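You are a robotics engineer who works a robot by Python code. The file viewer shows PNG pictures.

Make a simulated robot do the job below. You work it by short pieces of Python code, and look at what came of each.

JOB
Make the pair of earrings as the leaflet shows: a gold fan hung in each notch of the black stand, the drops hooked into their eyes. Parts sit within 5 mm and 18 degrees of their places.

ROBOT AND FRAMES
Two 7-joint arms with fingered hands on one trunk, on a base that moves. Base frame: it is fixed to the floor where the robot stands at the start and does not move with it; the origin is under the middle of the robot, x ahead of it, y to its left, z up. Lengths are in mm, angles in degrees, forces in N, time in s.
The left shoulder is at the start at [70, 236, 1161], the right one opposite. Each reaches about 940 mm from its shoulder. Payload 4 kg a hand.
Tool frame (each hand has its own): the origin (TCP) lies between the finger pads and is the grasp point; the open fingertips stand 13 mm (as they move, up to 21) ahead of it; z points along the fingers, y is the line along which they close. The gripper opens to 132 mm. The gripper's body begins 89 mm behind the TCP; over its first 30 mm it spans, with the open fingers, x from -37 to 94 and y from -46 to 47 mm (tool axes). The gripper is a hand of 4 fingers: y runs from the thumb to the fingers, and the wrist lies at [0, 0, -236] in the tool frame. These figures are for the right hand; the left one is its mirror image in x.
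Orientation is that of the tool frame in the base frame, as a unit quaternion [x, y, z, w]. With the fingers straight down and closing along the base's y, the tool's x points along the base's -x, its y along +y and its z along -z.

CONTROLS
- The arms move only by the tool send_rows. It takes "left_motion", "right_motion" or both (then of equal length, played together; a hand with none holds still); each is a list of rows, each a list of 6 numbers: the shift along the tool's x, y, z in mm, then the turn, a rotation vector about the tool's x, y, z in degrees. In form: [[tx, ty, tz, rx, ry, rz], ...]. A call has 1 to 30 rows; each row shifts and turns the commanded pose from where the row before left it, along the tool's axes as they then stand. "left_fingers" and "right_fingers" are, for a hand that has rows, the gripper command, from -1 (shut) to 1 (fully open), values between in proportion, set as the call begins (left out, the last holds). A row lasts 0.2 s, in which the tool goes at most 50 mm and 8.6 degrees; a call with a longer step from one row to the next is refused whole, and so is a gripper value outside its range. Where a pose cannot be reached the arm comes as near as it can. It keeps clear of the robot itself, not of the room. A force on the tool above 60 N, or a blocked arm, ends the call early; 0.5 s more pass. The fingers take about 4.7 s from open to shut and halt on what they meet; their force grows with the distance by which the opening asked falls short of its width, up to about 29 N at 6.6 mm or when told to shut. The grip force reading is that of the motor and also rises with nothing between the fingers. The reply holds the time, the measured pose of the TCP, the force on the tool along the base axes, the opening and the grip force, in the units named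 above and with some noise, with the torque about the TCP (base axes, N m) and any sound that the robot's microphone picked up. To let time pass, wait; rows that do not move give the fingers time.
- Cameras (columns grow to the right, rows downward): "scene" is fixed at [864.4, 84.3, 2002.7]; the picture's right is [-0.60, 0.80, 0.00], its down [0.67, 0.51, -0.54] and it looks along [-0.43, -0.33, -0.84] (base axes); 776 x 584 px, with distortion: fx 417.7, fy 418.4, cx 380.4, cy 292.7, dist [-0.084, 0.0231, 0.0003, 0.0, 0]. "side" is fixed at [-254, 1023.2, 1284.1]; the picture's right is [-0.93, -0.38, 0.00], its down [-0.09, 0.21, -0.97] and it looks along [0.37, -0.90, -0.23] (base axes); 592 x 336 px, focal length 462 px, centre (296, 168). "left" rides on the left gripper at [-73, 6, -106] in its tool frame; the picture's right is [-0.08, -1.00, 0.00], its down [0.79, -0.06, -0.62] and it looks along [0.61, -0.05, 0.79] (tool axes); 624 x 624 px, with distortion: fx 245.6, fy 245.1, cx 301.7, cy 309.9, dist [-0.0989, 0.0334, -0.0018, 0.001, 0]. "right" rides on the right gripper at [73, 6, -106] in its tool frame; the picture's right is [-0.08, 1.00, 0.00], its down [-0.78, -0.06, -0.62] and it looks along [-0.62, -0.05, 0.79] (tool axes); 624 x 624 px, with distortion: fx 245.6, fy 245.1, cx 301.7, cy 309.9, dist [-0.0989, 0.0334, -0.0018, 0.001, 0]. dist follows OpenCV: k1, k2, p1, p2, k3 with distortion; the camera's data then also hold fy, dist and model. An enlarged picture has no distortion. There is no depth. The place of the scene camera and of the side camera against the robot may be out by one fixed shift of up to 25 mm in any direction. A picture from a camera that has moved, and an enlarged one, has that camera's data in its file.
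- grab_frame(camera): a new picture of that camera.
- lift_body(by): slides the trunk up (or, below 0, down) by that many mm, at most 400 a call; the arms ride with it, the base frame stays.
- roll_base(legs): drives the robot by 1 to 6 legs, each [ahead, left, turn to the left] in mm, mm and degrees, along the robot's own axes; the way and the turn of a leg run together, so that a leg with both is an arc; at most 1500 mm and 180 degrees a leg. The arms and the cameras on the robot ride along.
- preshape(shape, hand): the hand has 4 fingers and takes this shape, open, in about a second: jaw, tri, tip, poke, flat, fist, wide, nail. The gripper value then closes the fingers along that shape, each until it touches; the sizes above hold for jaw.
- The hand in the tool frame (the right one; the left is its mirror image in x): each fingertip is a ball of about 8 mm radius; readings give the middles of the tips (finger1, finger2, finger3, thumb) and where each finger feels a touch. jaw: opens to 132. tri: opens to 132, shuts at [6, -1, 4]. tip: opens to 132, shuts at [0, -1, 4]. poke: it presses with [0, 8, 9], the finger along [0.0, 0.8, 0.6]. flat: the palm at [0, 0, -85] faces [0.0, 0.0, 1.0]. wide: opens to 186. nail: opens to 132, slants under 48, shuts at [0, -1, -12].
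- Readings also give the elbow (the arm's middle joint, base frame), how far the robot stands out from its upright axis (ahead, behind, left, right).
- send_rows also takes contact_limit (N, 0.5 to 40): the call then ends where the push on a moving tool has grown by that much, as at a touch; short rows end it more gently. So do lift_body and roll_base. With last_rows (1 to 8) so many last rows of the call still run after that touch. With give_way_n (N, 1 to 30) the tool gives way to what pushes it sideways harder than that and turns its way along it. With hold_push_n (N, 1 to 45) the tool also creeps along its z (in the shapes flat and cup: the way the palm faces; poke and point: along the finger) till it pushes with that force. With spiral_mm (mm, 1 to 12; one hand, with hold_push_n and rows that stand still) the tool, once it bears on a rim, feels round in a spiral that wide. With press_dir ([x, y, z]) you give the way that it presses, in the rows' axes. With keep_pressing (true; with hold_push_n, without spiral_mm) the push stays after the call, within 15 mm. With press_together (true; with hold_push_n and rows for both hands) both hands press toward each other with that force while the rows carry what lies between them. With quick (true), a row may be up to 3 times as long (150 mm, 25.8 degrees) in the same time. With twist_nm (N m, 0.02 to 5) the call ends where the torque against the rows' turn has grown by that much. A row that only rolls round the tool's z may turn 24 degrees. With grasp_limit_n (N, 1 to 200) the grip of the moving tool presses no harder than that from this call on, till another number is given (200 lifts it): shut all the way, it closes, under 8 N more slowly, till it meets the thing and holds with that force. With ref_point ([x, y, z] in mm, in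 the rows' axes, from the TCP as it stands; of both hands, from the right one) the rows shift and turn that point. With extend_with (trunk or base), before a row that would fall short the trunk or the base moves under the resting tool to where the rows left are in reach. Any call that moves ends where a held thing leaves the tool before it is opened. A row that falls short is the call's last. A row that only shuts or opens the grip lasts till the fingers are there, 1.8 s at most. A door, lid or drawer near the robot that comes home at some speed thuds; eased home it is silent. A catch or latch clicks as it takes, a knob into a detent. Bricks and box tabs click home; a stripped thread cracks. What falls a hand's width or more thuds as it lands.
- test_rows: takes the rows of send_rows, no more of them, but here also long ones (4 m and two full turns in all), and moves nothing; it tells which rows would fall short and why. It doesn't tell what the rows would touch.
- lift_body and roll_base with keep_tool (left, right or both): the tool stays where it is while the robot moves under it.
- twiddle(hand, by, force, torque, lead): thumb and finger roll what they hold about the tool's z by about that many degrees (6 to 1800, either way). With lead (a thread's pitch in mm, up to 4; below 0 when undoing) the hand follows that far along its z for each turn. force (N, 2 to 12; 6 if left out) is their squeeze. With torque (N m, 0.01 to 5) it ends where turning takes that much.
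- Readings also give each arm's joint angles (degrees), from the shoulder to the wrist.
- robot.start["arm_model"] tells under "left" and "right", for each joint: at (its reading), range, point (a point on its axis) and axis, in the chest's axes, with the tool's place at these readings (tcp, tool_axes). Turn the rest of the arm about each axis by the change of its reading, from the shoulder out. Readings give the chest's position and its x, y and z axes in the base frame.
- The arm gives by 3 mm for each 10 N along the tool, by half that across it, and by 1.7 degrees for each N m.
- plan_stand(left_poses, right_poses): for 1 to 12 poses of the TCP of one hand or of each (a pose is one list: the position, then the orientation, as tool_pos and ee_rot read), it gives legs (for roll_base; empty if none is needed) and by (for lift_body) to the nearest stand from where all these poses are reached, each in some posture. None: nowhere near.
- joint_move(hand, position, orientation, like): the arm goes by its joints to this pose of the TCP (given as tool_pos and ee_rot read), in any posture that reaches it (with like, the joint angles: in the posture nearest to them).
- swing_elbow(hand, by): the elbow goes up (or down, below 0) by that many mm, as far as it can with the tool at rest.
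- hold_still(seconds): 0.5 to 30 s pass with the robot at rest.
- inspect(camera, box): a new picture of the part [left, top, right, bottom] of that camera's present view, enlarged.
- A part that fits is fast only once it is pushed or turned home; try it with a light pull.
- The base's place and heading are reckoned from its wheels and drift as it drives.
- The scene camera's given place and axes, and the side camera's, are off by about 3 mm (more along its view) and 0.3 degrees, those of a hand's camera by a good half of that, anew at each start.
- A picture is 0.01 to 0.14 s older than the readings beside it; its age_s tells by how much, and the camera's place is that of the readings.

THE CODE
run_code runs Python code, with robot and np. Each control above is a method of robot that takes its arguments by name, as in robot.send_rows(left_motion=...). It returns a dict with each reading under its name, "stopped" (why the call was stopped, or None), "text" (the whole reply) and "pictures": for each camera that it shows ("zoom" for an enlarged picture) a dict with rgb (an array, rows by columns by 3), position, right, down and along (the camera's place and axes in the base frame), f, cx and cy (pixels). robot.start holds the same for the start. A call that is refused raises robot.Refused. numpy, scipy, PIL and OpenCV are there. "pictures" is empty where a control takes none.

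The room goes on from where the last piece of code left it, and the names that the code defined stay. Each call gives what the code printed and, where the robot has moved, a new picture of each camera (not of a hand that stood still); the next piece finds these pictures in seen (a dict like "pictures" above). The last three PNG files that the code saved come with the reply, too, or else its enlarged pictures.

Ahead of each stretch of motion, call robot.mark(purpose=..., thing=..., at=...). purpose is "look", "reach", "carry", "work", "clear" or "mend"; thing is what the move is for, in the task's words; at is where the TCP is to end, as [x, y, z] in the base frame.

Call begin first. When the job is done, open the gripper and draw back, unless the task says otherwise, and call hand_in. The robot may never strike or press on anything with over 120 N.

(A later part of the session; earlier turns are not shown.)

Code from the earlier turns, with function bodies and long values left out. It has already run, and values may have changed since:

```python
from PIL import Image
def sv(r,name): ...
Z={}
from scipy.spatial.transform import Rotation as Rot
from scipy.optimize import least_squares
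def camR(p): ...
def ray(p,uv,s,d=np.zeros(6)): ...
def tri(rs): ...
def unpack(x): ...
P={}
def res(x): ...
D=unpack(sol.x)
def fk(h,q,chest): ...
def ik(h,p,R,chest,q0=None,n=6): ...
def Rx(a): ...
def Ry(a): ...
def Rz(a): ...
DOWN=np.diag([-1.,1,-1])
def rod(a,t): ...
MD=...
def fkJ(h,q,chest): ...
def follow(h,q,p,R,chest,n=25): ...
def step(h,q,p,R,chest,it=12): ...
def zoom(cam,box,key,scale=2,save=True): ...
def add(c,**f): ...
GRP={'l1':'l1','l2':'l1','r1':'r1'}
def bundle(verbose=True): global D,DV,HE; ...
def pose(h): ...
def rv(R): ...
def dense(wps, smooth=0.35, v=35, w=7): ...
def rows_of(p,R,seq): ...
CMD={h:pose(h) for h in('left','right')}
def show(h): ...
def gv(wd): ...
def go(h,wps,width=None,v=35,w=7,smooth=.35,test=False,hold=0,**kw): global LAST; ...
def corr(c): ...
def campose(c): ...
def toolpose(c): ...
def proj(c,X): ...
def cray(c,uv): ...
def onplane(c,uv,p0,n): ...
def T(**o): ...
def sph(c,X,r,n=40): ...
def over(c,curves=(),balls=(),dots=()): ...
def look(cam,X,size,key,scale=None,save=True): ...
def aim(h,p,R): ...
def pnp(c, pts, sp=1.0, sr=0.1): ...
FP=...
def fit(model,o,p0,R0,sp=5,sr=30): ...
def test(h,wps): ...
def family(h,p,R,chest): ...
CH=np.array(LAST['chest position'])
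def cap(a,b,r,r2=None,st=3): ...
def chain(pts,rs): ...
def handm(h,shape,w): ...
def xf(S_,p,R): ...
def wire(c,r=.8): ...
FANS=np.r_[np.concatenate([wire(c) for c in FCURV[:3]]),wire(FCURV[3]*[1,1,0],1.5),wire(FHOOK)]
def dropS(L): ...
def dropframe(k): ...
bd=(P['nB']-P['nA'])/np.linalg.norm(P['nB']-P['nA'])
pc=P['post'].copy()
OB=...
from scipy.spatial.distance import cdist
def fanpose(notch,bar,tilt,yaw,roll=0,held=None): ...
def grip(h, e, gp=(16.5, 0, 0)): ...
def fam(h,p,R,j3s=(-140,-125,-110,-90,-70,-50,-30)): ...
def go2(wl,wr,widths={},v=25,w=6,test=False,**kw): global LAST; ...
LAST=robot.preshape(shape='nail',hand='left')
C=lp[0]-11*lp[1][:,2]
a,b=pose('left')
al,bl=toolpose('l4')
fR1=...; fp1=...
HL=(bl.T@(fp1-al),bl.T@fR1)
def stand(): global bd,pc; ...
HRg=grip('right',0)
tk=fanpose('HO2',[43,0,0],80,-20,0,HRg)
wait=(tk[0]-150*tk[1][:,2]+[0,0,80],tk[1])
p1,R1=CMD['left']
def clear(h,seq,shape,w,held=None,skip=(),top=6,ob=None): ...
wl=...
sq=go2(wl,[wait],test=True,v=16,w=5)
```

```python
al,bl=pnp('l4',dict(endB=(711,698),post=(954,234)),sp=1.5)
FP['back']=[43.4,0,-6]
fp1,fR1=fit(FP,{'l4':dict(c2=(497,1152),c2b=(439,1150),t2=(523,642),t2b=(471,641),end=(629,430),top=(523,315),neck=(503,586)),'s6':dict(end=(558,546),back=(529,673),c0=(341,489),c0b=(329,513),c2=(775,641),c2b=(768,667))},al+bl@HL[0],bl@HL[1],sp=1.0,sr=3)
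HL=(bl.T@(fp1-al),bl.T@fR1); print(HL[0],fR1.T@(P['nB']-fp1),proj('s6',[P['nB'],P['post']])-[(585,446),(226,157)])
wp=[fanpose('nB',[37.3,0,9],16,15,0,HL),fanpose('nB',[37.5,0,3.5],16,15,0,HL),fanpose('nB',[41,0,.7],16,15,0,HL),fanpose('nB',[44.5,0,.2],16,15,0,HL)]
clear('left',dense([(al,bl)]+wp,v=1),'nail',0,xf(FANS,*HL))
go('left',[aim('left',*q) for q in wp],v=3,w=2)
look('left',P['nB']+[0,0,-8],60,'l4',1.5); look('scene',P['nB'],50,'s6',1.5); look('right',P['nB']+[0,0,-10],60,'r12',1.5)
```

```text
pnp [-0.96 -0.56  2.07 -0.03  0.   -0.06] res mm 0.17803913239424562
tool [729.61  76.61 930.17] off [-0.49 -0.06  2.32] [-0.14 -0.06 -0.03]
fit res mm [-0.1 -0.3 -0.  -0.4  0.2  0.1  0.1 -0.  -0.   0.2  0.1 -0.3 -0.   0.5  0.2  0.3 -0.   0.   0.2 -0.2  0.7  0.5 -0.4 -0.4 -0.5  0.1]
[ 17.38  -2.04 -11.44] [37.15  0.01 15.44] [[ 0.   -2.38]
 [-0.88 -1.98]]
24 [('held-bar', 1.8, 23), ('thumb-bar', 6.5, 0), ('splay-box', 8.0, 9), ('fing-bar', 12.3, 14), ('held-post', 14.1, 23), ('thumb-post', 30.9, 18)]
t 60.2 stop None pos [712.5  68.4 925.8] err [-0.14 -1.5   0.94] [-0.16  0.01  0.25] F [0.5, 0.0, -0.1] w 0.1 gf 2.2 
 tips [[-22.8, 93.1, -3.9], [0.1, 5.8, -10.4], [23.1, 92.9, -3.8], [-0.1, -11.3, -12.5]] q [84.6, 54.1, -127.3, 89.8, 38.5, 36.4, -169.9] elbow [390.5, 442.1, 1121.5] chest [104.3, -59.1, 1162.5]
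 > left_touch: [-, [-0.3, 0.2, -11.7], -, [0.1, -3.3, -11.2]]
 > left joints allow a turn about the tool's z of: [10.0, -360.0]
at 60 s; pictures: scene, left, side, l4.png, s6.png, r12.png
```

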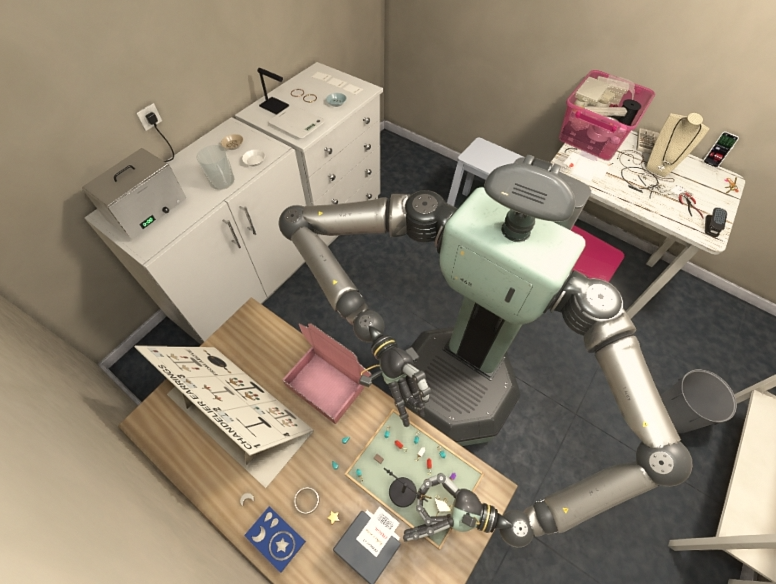

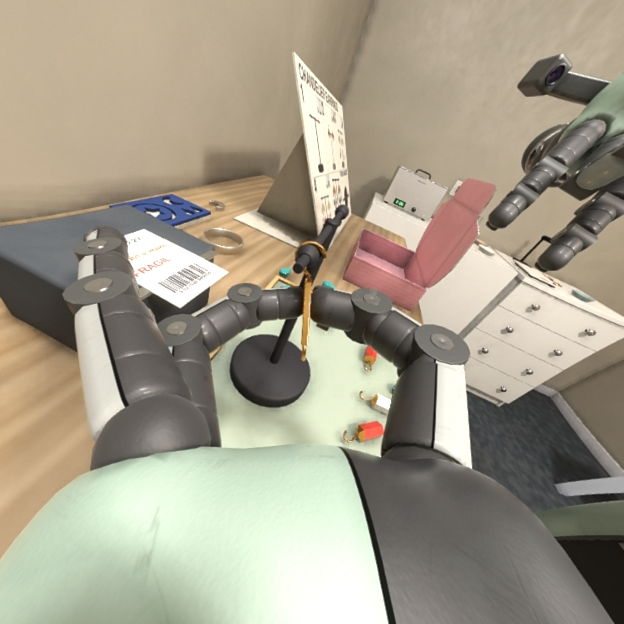

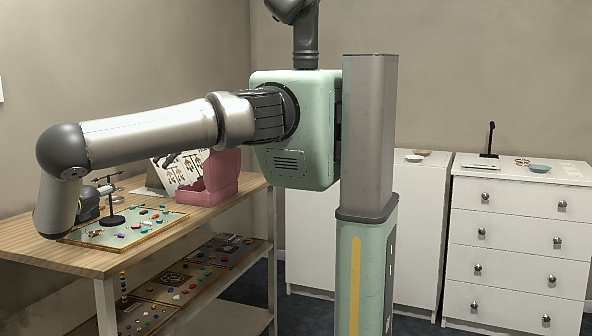

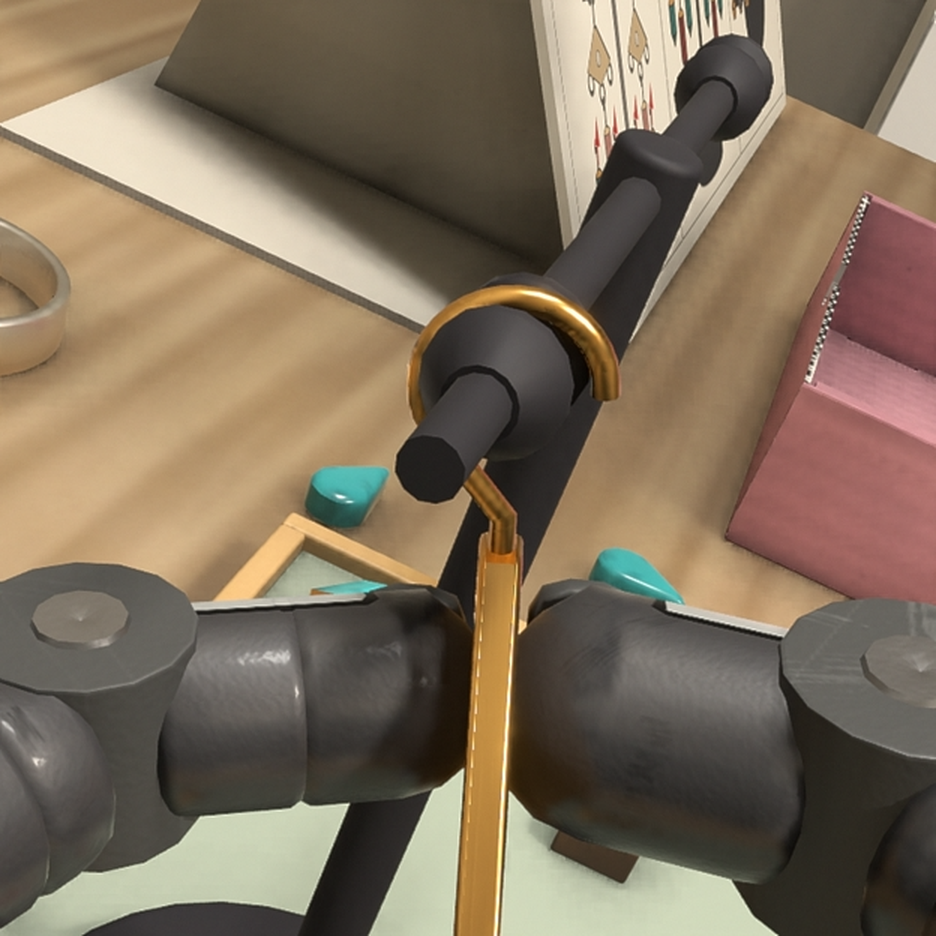

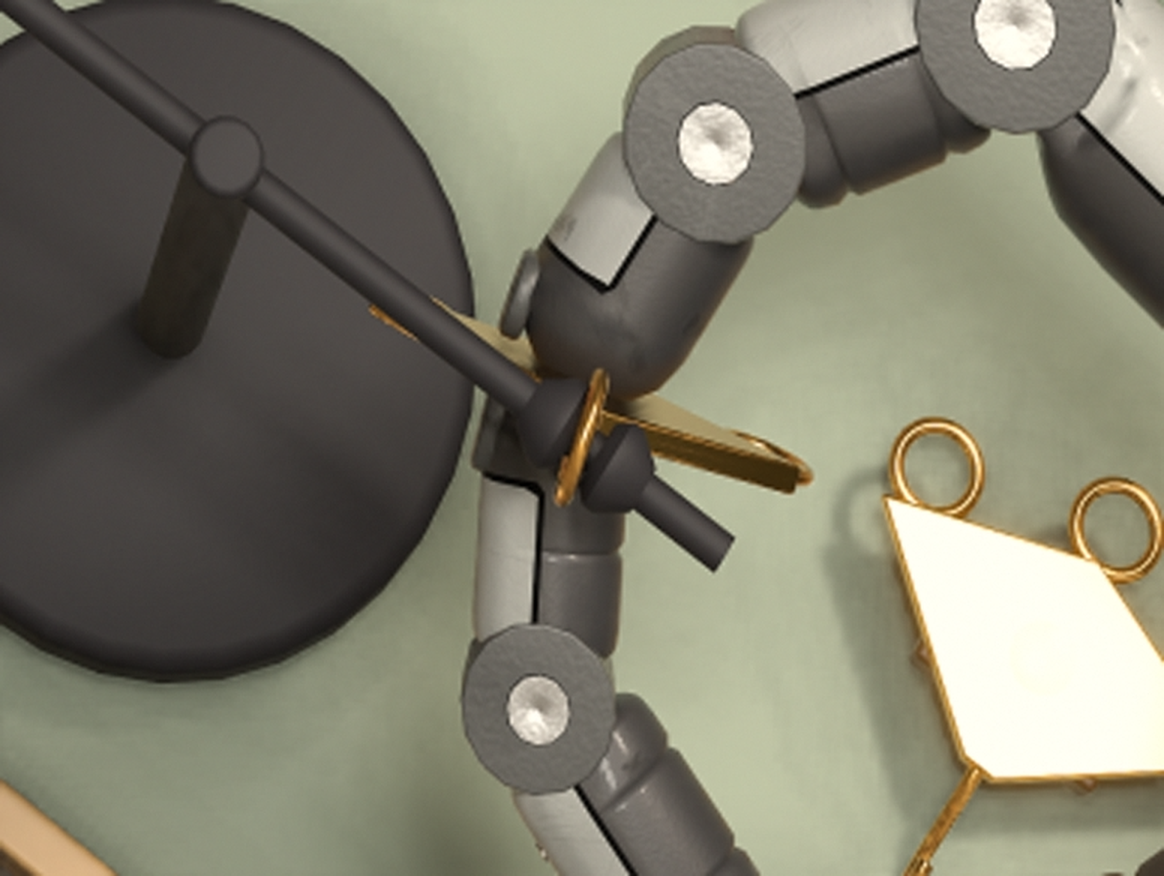

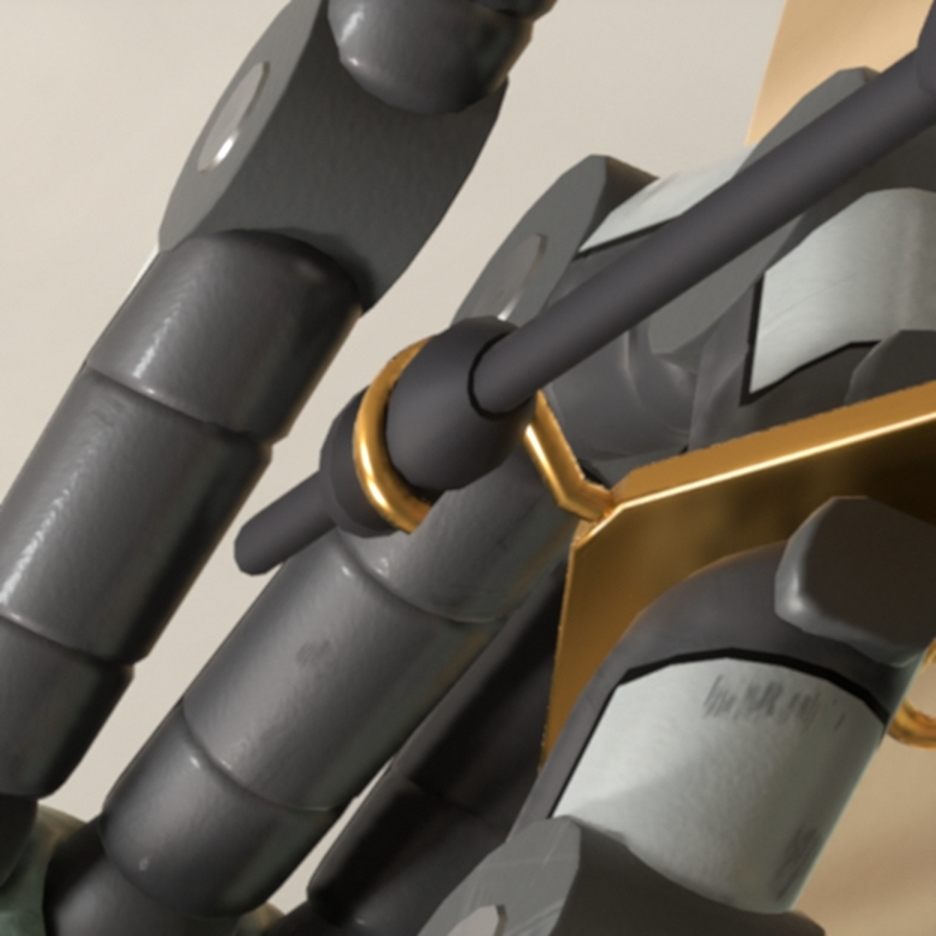

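```python
p1,R1=CMD['left']
go('left',[(p1+[0,.3,-1.5],R1)],v=3)
robot.mark(purpose='clear',thing='gold fan',at=[float(x) for x in p1+[0,55,0]])
go('left',[],width=22,hold=1)
p1,R1=CMD['left']
go('left',[(p1+[4,20,0],R1),(p1+[2,58,0],R1)],v=14)
look('left',P['nB']+[0,0,-25],90,'l4',1.5); look('scene',P['nB'],50,'s6',1.5); look('right',P['nB']+[0,0,-25],80,'r12',1.5)
OB['hungB']=xf(FANS,P['nB']-[0,0,46.6],Ry(-90))
GL=np.array([0,-.9,-11.6]); HCB=P['FBr1']+[43.3,0,.6]
for ln in (20,26,32):
    R=Ry(ln)@DOWN; q=(HCB-R@GL,R); print(ln); clear('left',[q,(q[0]+[0,0,20],R)],'nail',16,skip=['fanB']); test('left',[(q[0]+[0,50,70],Rx(-30)@R),(q[0]+[0,0,20],R),q])
```

```text
t 61.0 stop None pos [712.8  69.6 923.6] err [ 0.16 -0.6   0.24] [-0.16  0.01  0.25] F [-0.4, -0.6, 1.7] w 0.1 gf 2.5 
 tips [[-22.8, 93.1, -3.9], [0.1, 5.8, -10.4], [23.1, 92.9, -3.8], [-0.1, -11.3, -12.5]] q [84.5, 54.1, -127.3, 89.8, 38.6, 36.5, -169.9] elbow [390.5, 442.1, 1121.5] chest [104.3, -59.1, 1162.5]
 > left_touch: [-, [0.2, 0.4, -10.1], -, [0.1, -2.9, -10.4]]
 > left joints allow a turn about the tool's z of: [10.0, -360.0]
t 62.5 stop None pos [713.   69.3 923.6] err [ 0.36 -0.9   0.24] [-0.16  0.01  0.25] F [0.7, -0.7, 0.0] w 21.3 gf 0.1 
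 tips [[-22.3, 100.7, -11.1], [0.1, 19.7, -11.4], [23.1, 101.5, -10.8], [-0.2, -20.3, -13.0]] q [84.5, 54.1, -127.3, 89.7, 38.6, 36.5, -169.9] elbow [390.5, 442.1, 1121.5] chest [104.3, -59.1, 1162.5]
 > left_mean force: [-0.04, -0.16, 0.23]
 > right_mean force: [0.04, 0.12, 0.16]
 > left joints allow a turn about the tool's z of: [10.0, -360.0]
t 64.1 stop None pos [715.2 126.4 923.5] err [ 0.56 -1.8   0.14] [-0.16  0.01  0.25] F [-0.3, -0.3, -0.1] w 22.3 gf 0.0 
 tips [[-22.5, 103.3, -11.8], [0.1, 19.7, -11.4], [22.8, 102.0, -12.0], [-0.2, -20.3, -13.0]] q [82.8, 58.1, -125.6, 84.7, 40.6, 44.4, -166.7] elbow [370.7, 460.7, 1120.8] chest [104.3, -58.9, 1162.5]
 > left joints allow a turn about the tool's z of: [10.0, -360.0]
20
2 [('palm-hungB', -5.6, 0), ('splay-floor', -1.9, 0), ('palm-bar', 0.5, 1), ('fing-floor', 0.6, 0), ('thumb-floor', 0.9, 0), ('thumb-hungB', 5.1, 1)]
every row is in reach
left fingertips at the last pose, as now bent (base frame): [[731.0, 240.0, 817.0], [709.0, 156.0, 824.0], [687.0, 240.0, 832.0], [710.0, 116.0, 826.0]] 

26
2 [('splay-floor', -3.9, 0), ('fing-floor', 0.7, 0), ('thumb-floor', 0.9, 0), ('palm-hungB', 3.6, 0), ('palm-bar', 8.9, 1), ('thumb-hungB', 10.1, 1)]
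left hand would fall short: row 1, 2, 3 (row 1: joint 3 at its end (1 is at the shoulder); short by 5.0 mm and 7.0 degrees; the last pose is in reach with the trunk moved by 50.0 mm; with extend_with the robot looks for a place from which the rows are in reach)
left fingertips at the last pose, as now bent (base frame): [[730.0, 240.0, 815.0], [709.0, 156.0, 824.0], [688.0, 240.0, 835.0], [710.0, 116.0, 826.0]] 

32
2 [('splay-floor', -5.6, 0), ('fing-floor', 0.7, 0), ('thumb-floor', 0.8, 0), ('thumb-base', 12.4, 0), ('palm-hungB', 13.3, 0), ('thumb-hungB', 15.0, 1)]
left hand would fall short: row 1, 2, 3 (row 1: joint 3 at its end (1 is at the shoulder); short by 11.0 mm and 14.0 degrees; the last pose is in reach with the trunk moved by 50.0 mm; with extend_with the robot looks for a place from which the rows are in reach)
left fingertips at the last pose, as now bent (base frame): [[729.0, 240.0, 812.0], [709.0, 156.0, 824.0], [690.0, 240.0, 837.0], [710.0, 116.0, 826.0]]
at 64 s; pictures: scene, left, side, l4.png, s6.png, r12.png
```

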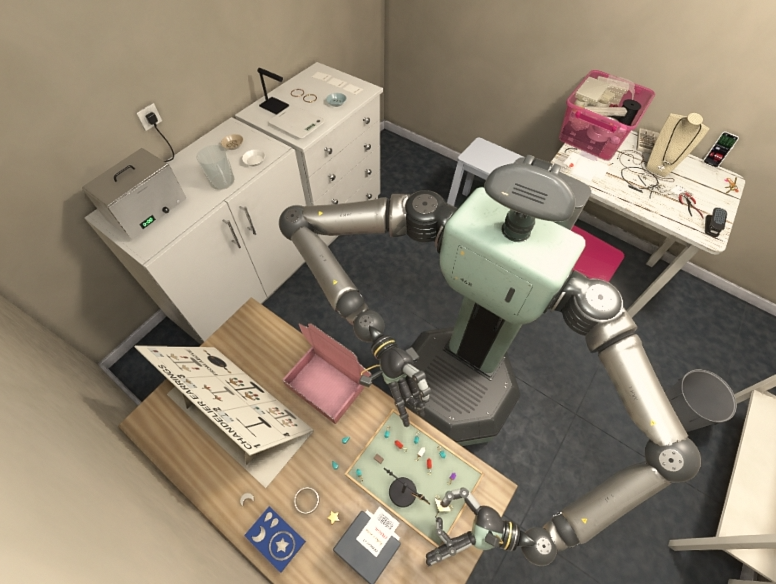

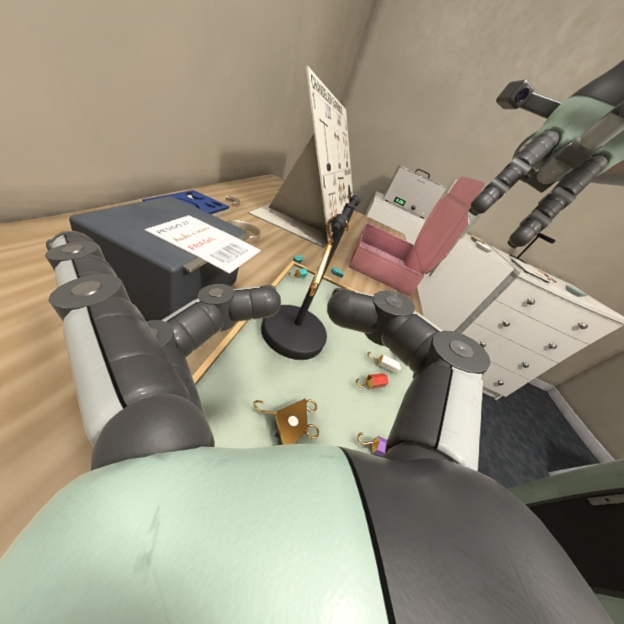

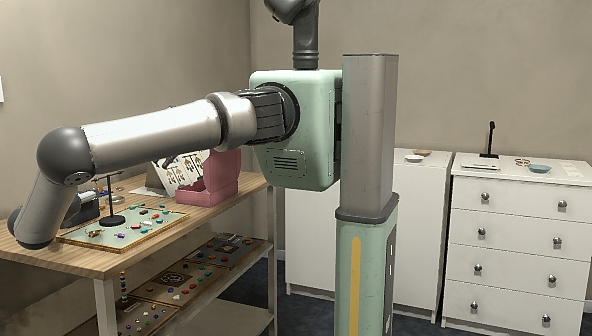

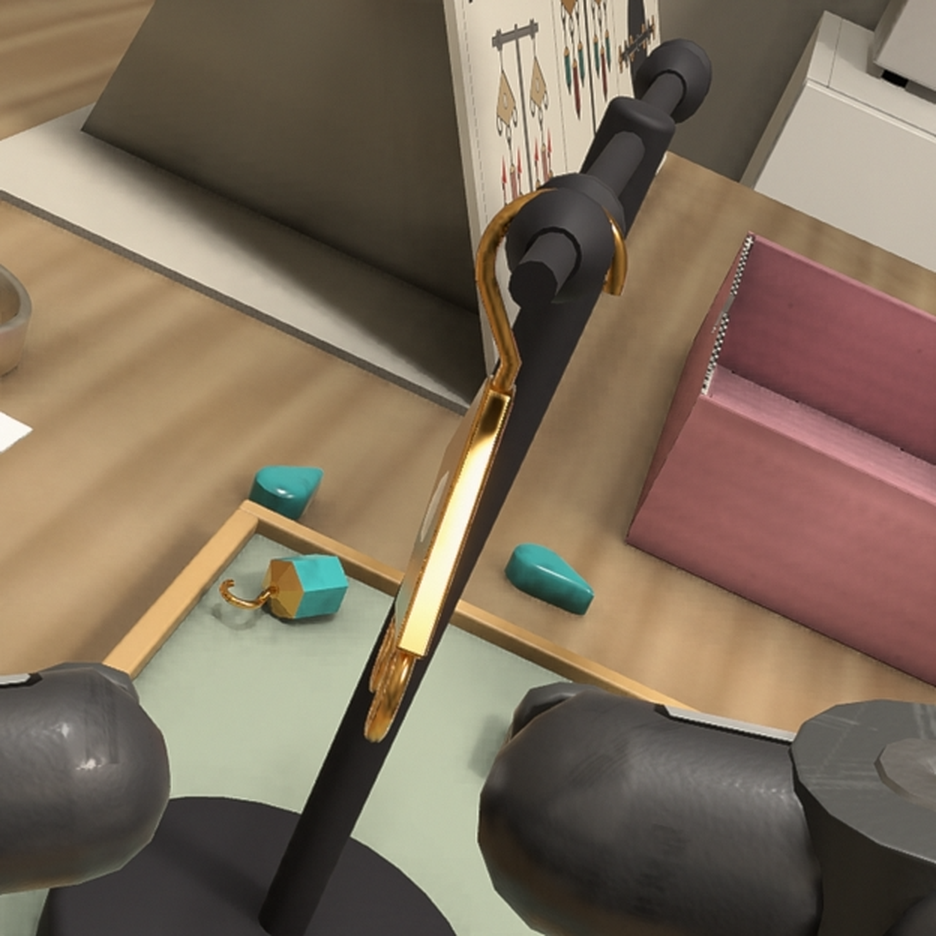

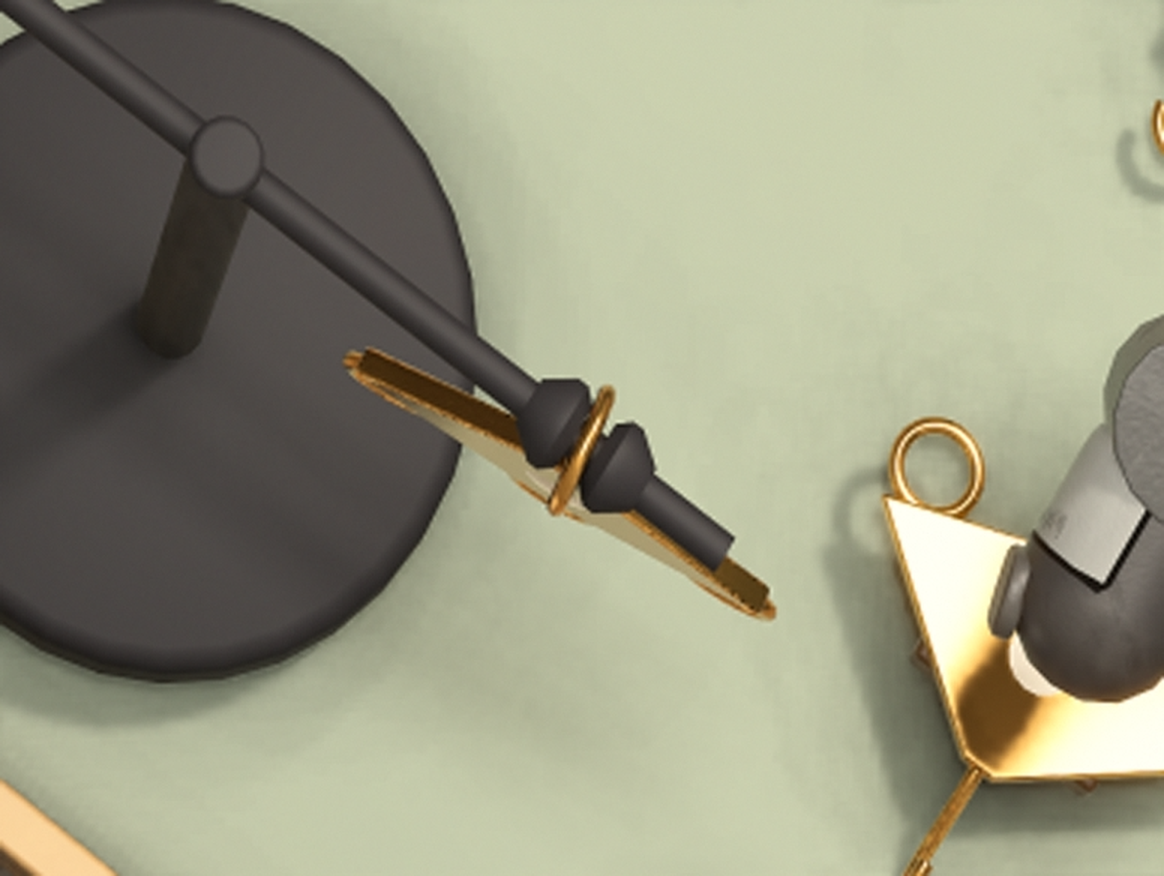

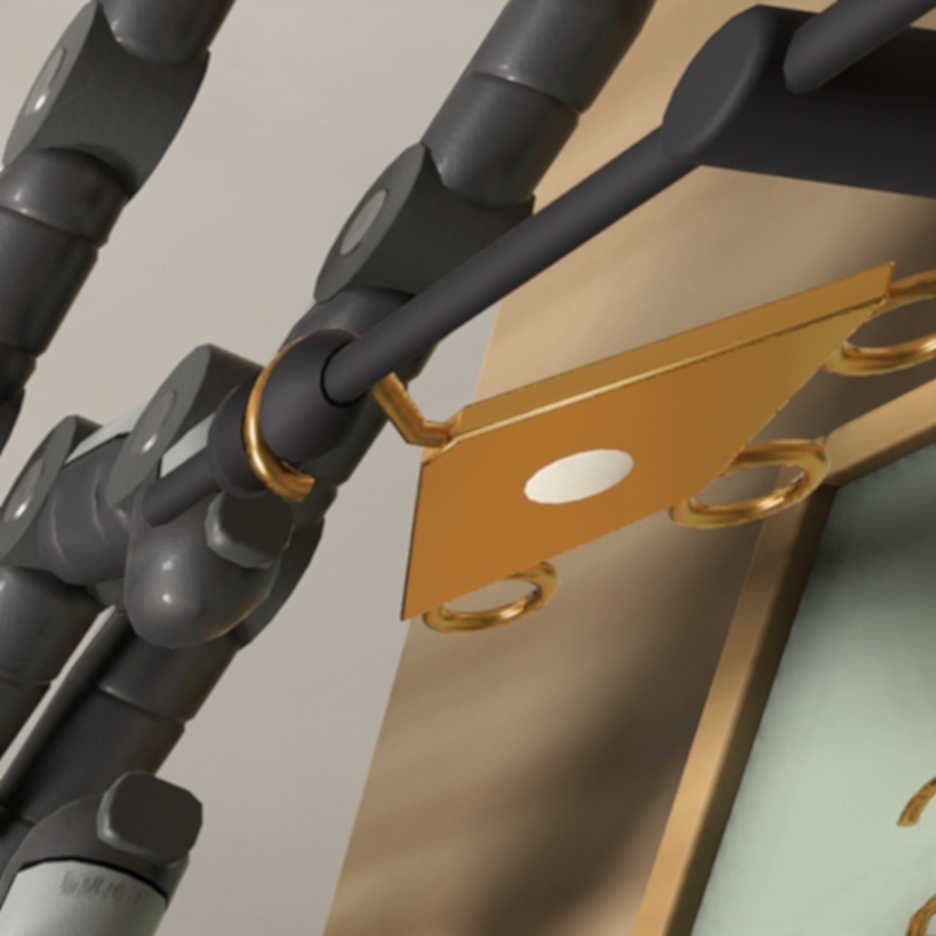

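```python
def hung(n,yaw=0,roll=0,tilt=0):
    R=Rz(yaw)@Ry(tilt-90)@Rz(roll); return P[n]+[0,0,2]-R@[48.6,0,0],R
OB['hungB']=xf(FANS,*hung('nB',6))
for ln,yw in ((22,10),(25,8),(28,6)):
    R=Rz(yw)@Ry(ln)@DOWN@Rx(-2); q=(HCB-R@GL,R); print(ln,yw,R[:,1]); clear('left',[q,(q[0]+[3,3,20],R)],'nail',16,skip=['fanB'])
    go('left',[(q[0]+[10,45,60],Rx(-30)@R),(q[0]+[3,3,20],R),q],test=True)
fam('left',*q,j3s=(-146,-135,-120,-105,-90,-60,-30))
```

```text
22 10 [-0.16  0.99  0.03]
2 [('thumb-floor', 0.4, 0), ('splay-floor', 0.5, 0), ('fing-floor', 1.2, 0), ('palm-hungB', 3.4, 0), ('palm-bar', 10.5, 1), ('thumb-base', 13.8, 0)]
22 left hand would fall short: row 21 (row 21: joint 3 at its end (1 is at the shoulder); short by 6.0 mm and 3.0 degrees; the last pose is in reach with the trunk moved by 50.0 mm; with extend_with the robot looks for a place from which the rows are in reach)
left fingertips at the last pose, as now bent (base frame): [[714.0, 242.0, 819.0], [706.0, 155.0, 825.0], [672.0, 235.0, 837.0], [713.0, 116.0, 825.0]]
25 8 [-0.12  0.99  0.03]
2 [('splay-floor', -0.5, 0), ('thumb-floor', 0.4, 0), ('fing-floor', 1.2, 0), ('palm-hungB', 7.4, 0), ('thumb-base', 13.3, 0), ('palm-bar', 14.1, 1)]
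22 left hand would fall short: row 17 (row 17: joint 3 at its end (1 is at the shoulder); short by 6.0 mm and 5.0 degrees; the last pose is in reach with the trunk moved by 50.0 mm; with extend_with the robot looks for a place from which the rows are in reach)
left fingertips at the last pose, as now bent (base frame): [[717.0, 242.0, 818.0], [706.0, 155.0, 825.0], [676.0, 236.0, 838.0], [712.0, 116.0, 825.0]]
28 6 [-0.09  1.    0.03]
2 [('splay-floor', -1.5, 0), ('thumb-floor', 0.4, 0), ('fing-floor', 1.2, 0), ('palm-hungB', 11.3, 0), ('thumb-base', 12.7, 0), ('palm-bar', 17.8, 1)]
22 left hand would fall short: row 16, 17 (row 16: joint 3 at its end (1 is at the shoulder); short by 4.0 mm and 6.0 degrees; the last pose is in reach with the trunk moved by 50.0 mm; with extend_with the robot looks for a place from which the rows are in reach)
left fingertips at the last pose, as now bent (base frame): [[720.0, 241.0, 817.0], [707.0, 156.0, 824.0], [680.0, 237.0, 838.0], [712.0, 116.0, 825.0]]
at 64 s; pictures: scene, side
```

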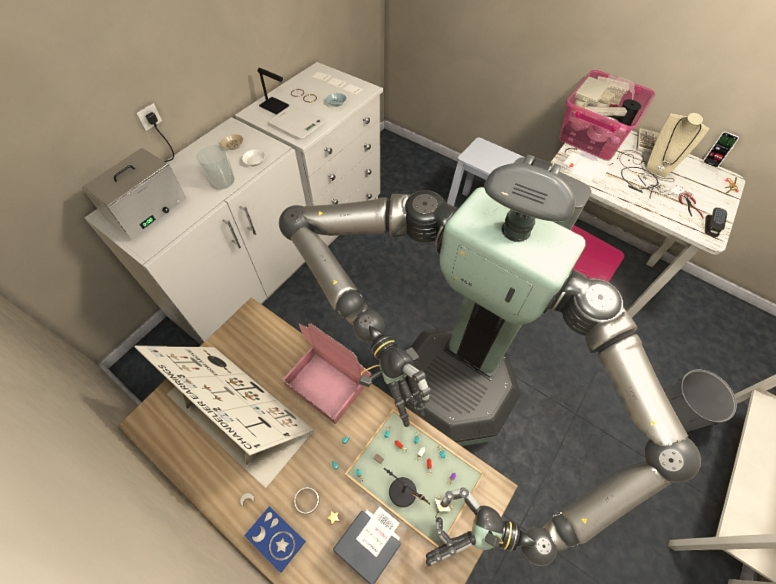

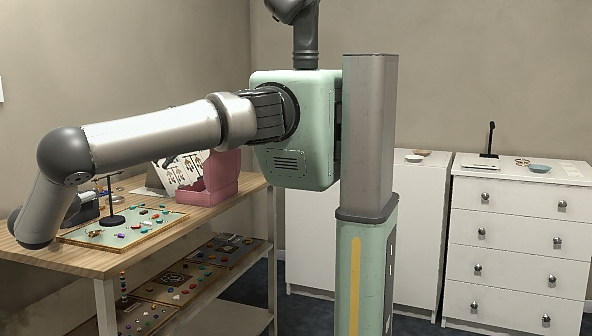

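```python
import inspect as _i
look('scene',[670,40,860],360,'s6',2)
r=robot.grab_frame(camera='left'); Image.fromarray(r['pictures']['left']['rgb']).save('L.png')
r=robot.grab_frame(camera='right'); Image.fromarray(r['pictures']['right']['rgb']).save('R.png')
print(MD['left']['rg'],MD['right']['rg'])
```

```text
[[ -66.  170.]
 [ -23.  147.]
 [-147.  147.]
 [   2.  144.]
 [ -84.   84.]
 [-115.  115.]
 [-172.  172.]] [[ -66.  170.]
 [ -23.  147.]
 [-147.  147.]
 [   2.  144.]
 [ -84.   84.]
 [-115.  115.]
 [-172.  172.]]
at 64 s; pictures: s6.png, L.png, R.png
```

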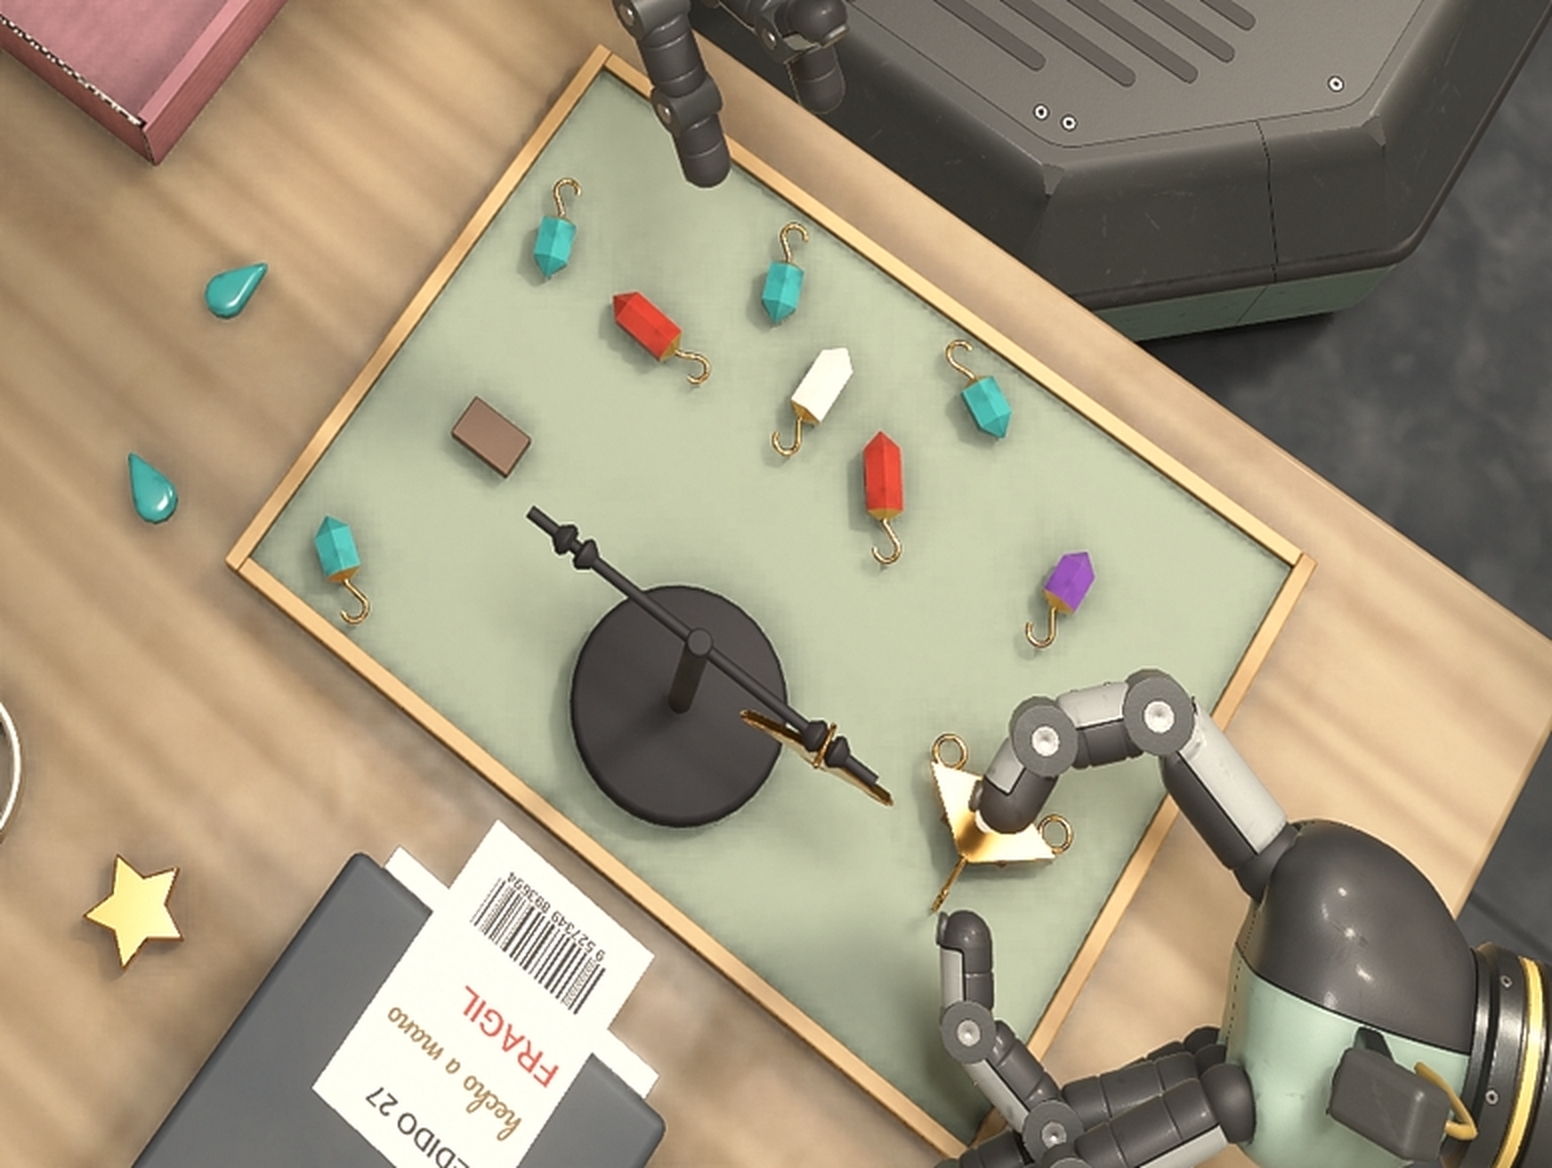

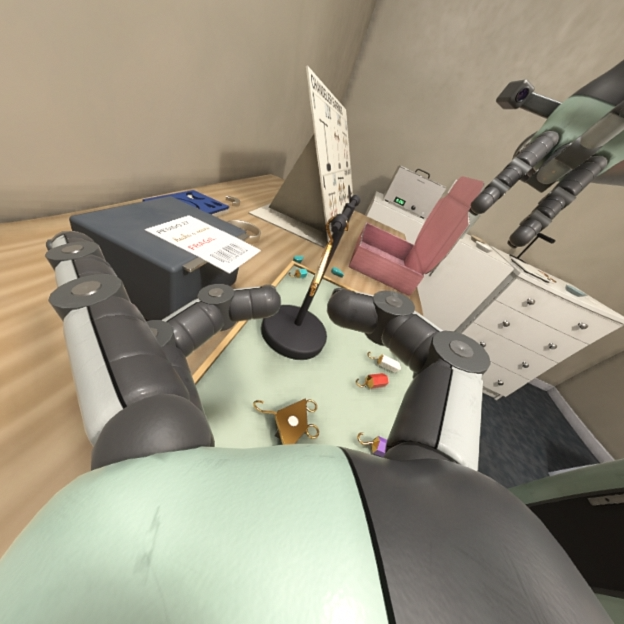

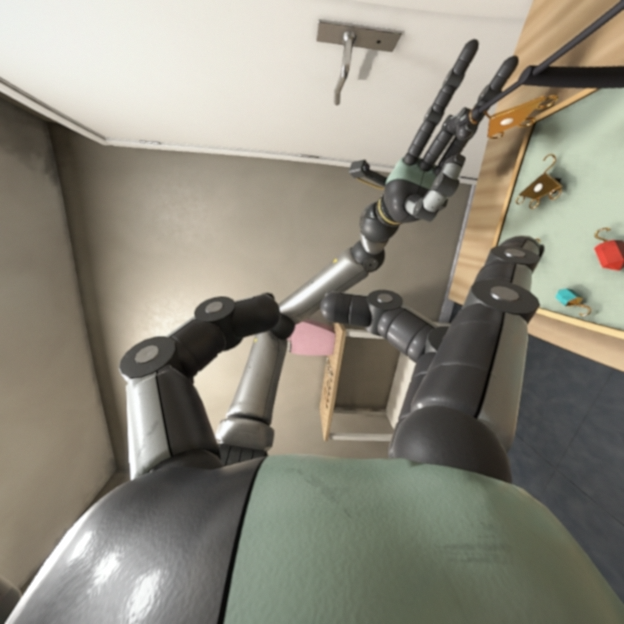

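```python
CH0=CH.copy()
HCB=P['FBr1']+[43.3,0,.6]
for dz in (0,50,100):
    CH=CH0+[0,0,dz]
    for ln,yw,rx in((25,8,-2),(22,6,-5)):
        R=Rz(yw)@Ry(ln)@DOWN@Rx(rx); q=HCB-R@GL
        print(dz,ln,yw,R[:,2]); fam('left',q,R)
        if dz==0: clear('left',[(q,R)],'nail',16,skip=('fanB',))
CH=CH0.copy()
```

```text
0 25 8 [-0.42 -0.02 -0.91]
1 [('splay-floor', -0.5, 0), ('thumb-floor', 0.4, 0), ('fing-floor', 1.2, 0), ('palm-hungB', 7.4, 0), ('thumb-base', 13.3, 0), ('block-hungB', 19.1, 0)]
0 22 6 [-0.38  0.05 -0.92]
1 [('thumb-floor', -0.4, 0), ('palm-hungB', 0.1, 0), ('fing-floor', 2.0, 0), ('splay-floor', 5.1, 0), ('thumb-base', 10.7, 0), ('block-hungB', 13.7, 0)]
50 25 8 [-0.42 -0.02 -0.91]
50 22 6 [-0.38  0.05 -0.92]
100 25 8 [-0.42 -0.02 -0.91]
100 22 6 [-0.38  0.05 -0.92]
at 64 s; pictures: none, as the robot has not moved
```

```python
ql=np.array(LAST['left_joint angles'])
for dz in (-100,-50,0,50,100,150):
    for ln,yw,rx in((25,8,-2),(28,6,-2)):
        R=Rz(yw)@Ry(ln)@DOWN@Rx(rx); q=HCB-R@GL
        qq=ql.copy(); out=[]
        for p_,R_ in [(q+[10,45,60],Rx(-30)@R),(q+[3,3,20],R),(q,R)]:
            qq,e,el=follow('left',qq,p_,R_,CH0+[0,0,dz]); out.append(e)
        print(dz,ln,yw,qq.round(0),out,el)
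```

```text
-100 25 8 [ 117.    4. -147.   58.  -60.   75. -132.] [np.float64(60.2), np.float64(136.6), np.float64(98.1)] [ 492.  185. 1198.]
-100 28 6 [ 120.    5. -147.   61.  -52.   77. -130.] [np.float64(79.3), np.float64(169.6), np.float64(135.2)] [ 484.  188. 1216.]
-50 25 8 [ 101.   -5. -147.   42.  -72.   76. -143.] [np.float64(65.7), np.float64(144.6), np.float64(121.6)] [ 514.  128. 1151.]
-50 28 6 [ 113.    4. -147.   55.  -55.   74. -133.] [np.float64(68.0), np.float64(149.7), np.float64(117.4)] [ 501.  186. 1225.]
0 25 8 [  94.   -5. -147.   37.  -72.   73. -143.] [np.float64(56.2), np.float64(125.2), np.float64(110.2)] [ 516.  127. 1160.]
0 28 6 [  95.   -8. -147.   39.  -61.   79. -140.] [np.float64(59.6), np.float64(190.6), np.float64(176.0)] [ 514.  113. 1166.]
50 25 8 [  87.   -6. -147.   33.  -68.   71. -141.] [np.float64(48.9), np.float64(126.2), np.float64(122.7)] [ 513.  122. 1169.]
50 28 6 [  88.   -8. -147.   34.  -59.   78. -140.] [np.float64(56.8), np.float64(187.2), np.float64(180.8)] [ 512.  111. 1178.]
100 25 8 [  81.   -7. -147.   29.  -61.   72. -138.] [np.float64(45.0), np.float64(146.1), np.float64(148.2)] [ 506.  114. 1185.]
100 28 6 [  83.   -8. -147.   29.  -53.   78. -137.] [np.float64(54.3), np.float64(187.0), np.float64(191.8)] [ 507.  109. 1195.]
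150 25 8 [  77.   -8. -147.   24.  -51.   73. -133.] [np.float64(44.8), np.float64(167.2), np.float64(171.4)] [ 498.  110. 1208.]
150 28 6 [  79.   -8. -147.   23.  -42.   78. -130.] [np.float64(46.3), np.float64(201.0), np.float64(205.1)] [ 501.  110. 1220.]
at 64 s; pictures: none, as the robot has not moved
```

```python
def allik(h,p,R,ch,n=14,seed=0):
    lo,hi=MD[h]['rg'].T; rng=np.random.default_rng(seed); sol=[]; mid=(lo+hi)/2; hw=(hi-lo)/2
    for k in range(n):
        x0=mid+hw*rng.uniform(-.8,.8,7)
        def f(x):
            X,Rr,_,_=fkJ(h,x,ch); return np.r_[X-p,rv(Rr@R.T)*3,.5*((x-mid)/hw)**4]
        s=least_squares(f,x0,bounds=(lo,hi),max_nfev=40)
        if np.abs(s.fun[:6]).max()<.5 and not any(np.abs(s.x-t).max()<12 for t in sol): sol.append(s.x); print('  ',s.x.round(0),fkJ(h,s.x,ch)[2][3].round(0))
    return sol
R=Rz(8)@Ry(25)@DOWN@Rx(-2); q=HCB-R@GL
for dz in (0,60):
    print(dz); allik('left',q,R,CH0+[0,0,dz])
test('left',[(q+[10,45,60],Rx(-30)@R),(q+[3,3,20],R),(q,R)])
```

```text
0
60
   [  68.    2.   21.    5.  -68. -112.  163.] [ 504.  201. 1122.]
   [  68.   -8.  -20.    6.   68. -113.   38.] [ 500.  119. 1121.]
left hand would fall short: row 1, 2, 3 (row 1: joint 3 at its end (1 is at the shoulder); short by 5.0 mm and 6.0 degrees; the last pose is in reach with the trunk moved by 50.0 mm; with extend_with the robot looks for a place from which the rows are in reach)
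left fingertips at the last pose, as now bent (base frame): [[717.0, 242.0, 818.0], [706.0, 156.0, 824.0], [676.0, 236.0, 838.0], [712.0, 116.0, 825.0]]
at 64 s; pictures: scene, side
```

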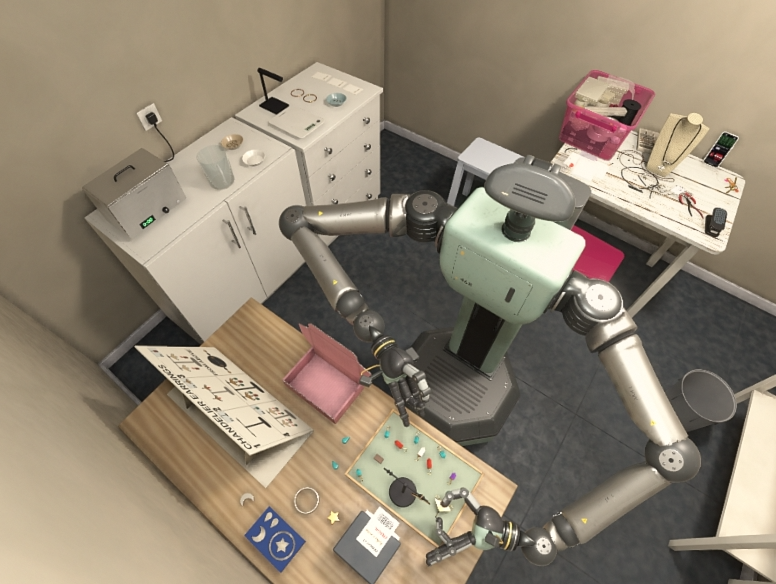

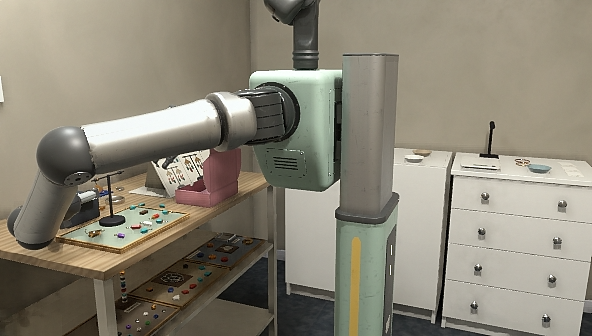

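```python
print(LAST['text']); print({k:v for k,v in robot.start.items() if k not in('pictures','arm_model','text')})
R=Rz(8)@Ry(25)@DOWN@Rx(-2); q=HCB-R@GL
print(robot.plan_stand(left_poses=[list(q)+list(Rot.from_matrix(R).as_quat())])['text'])
zoom('side',[0,100,420,336],'d9',2); zoom('scene',[330,250,620,520],'s6',1.5);
```

```text
time: 64.1
left_tool_pos: [715.2, 126.4, 923.5]
left_ee_rot: [0.342, 0.624, -0.482, 0.511]
left_ft_force: [-0.3, -0.3, -0.1]
left_torque: [0.02, -0.01, -0.01]
left_grip_width: 22.3
left_gripper_force: 0.0
left_shape: nail
left_fingertips: [[-22.5, 103.3, -11.8], [0.1, 19.7, -11.4], [22.8, 102.0, -12.0], [-0.2, -20.3, -13.0]]
left_joint angles: [82.8, 58.1, -125.6, 84.7, 40.6, 44.4, -166.7]
left_elbow: [370.7, 460.7, 1120.8]
right_tool_pos: [574.6, -16.1, 1084.4]
right_ee_rot: [0.703, -0.062, 0.183, -0.684]
right_ft_force: [-0.6, -0.7, 0.3]
right_torque: [0.01, 0.0, 0.01]
right_grip_width: 17.7
right_gripper_force: 0.2
right_shape: nail
right_fingertips: [[23.4, 98.6, -9.4], [-0.3, 18.1, -11.2], [-23.0, 101.1, -10.7], [-0.1, -18.3, -11.6]]
right_joint angles: [82.5, 58.8, -98.7, 134.1, 9.5, -4.6, -113.4]
right_elbow: [374.0, -578.4, 1129.3]
left joints allow a turn about the tool's z of: [10.0, -360.0]
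trunk travel left (down, up): [-640.0, 300.0]
robot x, y, heading: [100.2, -59.7, 0.1]
stands out: [724.0, 288.0, 594.0, 586.0]
chest position: [104.3, -58.9, 1162.5]
chest axes: [[1.0, 0.0013, -0.0033], [-0.0013, 1.0, -0.0006], [0.0033, 0.0006, 1.0]]
{'stopped': None, 'time': 0.0, 'left_tool_pos': [434.5, 214.8, 1151.7], 'left_ee_rot': [0.0, 1.0, 0.001, -0.001], 'left_ft_force': [-1.0, 0.2, -0.4], 'left_torque': [0.02, 0.02, -0.02], 'left_grip_width': 131.7, 'left_gripper_force': 0.1, 'left_shape': 'jaw', 'left_fingertips': [[-23.4, 74.3, 4.8], [0.2, 74.1, 5.5], [23.0, 73.4, 4.2], [-0.2, -75.7, 4.1]], 'left_joint angles': [156.9, 34.0, -124.7, 109.6, -83.7, 51.6, -118.8], 'left_elbow': [205.8, 408.5, 1433.3], 'right_tool_pos': [453.8, -174.2, 1154.1], 'right_ee_rot': [0.0, 1.0, -0.001, -0.001], 'right_ft_force': [0.3, -0.1, 0.1], 'right_torque': [-0.02, 0.01, 0.02], 'right_grip_width': 131.7, 'right_gripper_force': 0.0, 'right_shape': 'jaw', 'right_fingertips': [[22.8, 73.5, 4.9], [0.2, 74.1, 5.1], [-23.4, 73.5, 5.2], [-0.4, -74.5, 3.7]], 'right_joint angles': [152.2, 28.7, -120.1, 104.7, -83.7, 51.5, 64.0], 'right_elbow': [233.1, -379.4, 1435.0], 'trunk travel left (down, up)': [-640.0, 300.0], 'robot x, y, heading': [-0.1, -0.7, 0.0], 'stands out': [536.0, 288.0, 488.0, 456.0], 'chest position': [3.1, -0.4, 1159.9], 'chest axes': [[1.0, 0.0, -0.0028], [0.0, 1.0, -0.0002], [0.0028, 0.0002, 1.0]]}
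legs: [[75.0, 0.0, 0.0]]
by: -100.0
at 64 s; pictures: scene, side, d9.png, s6.png
```

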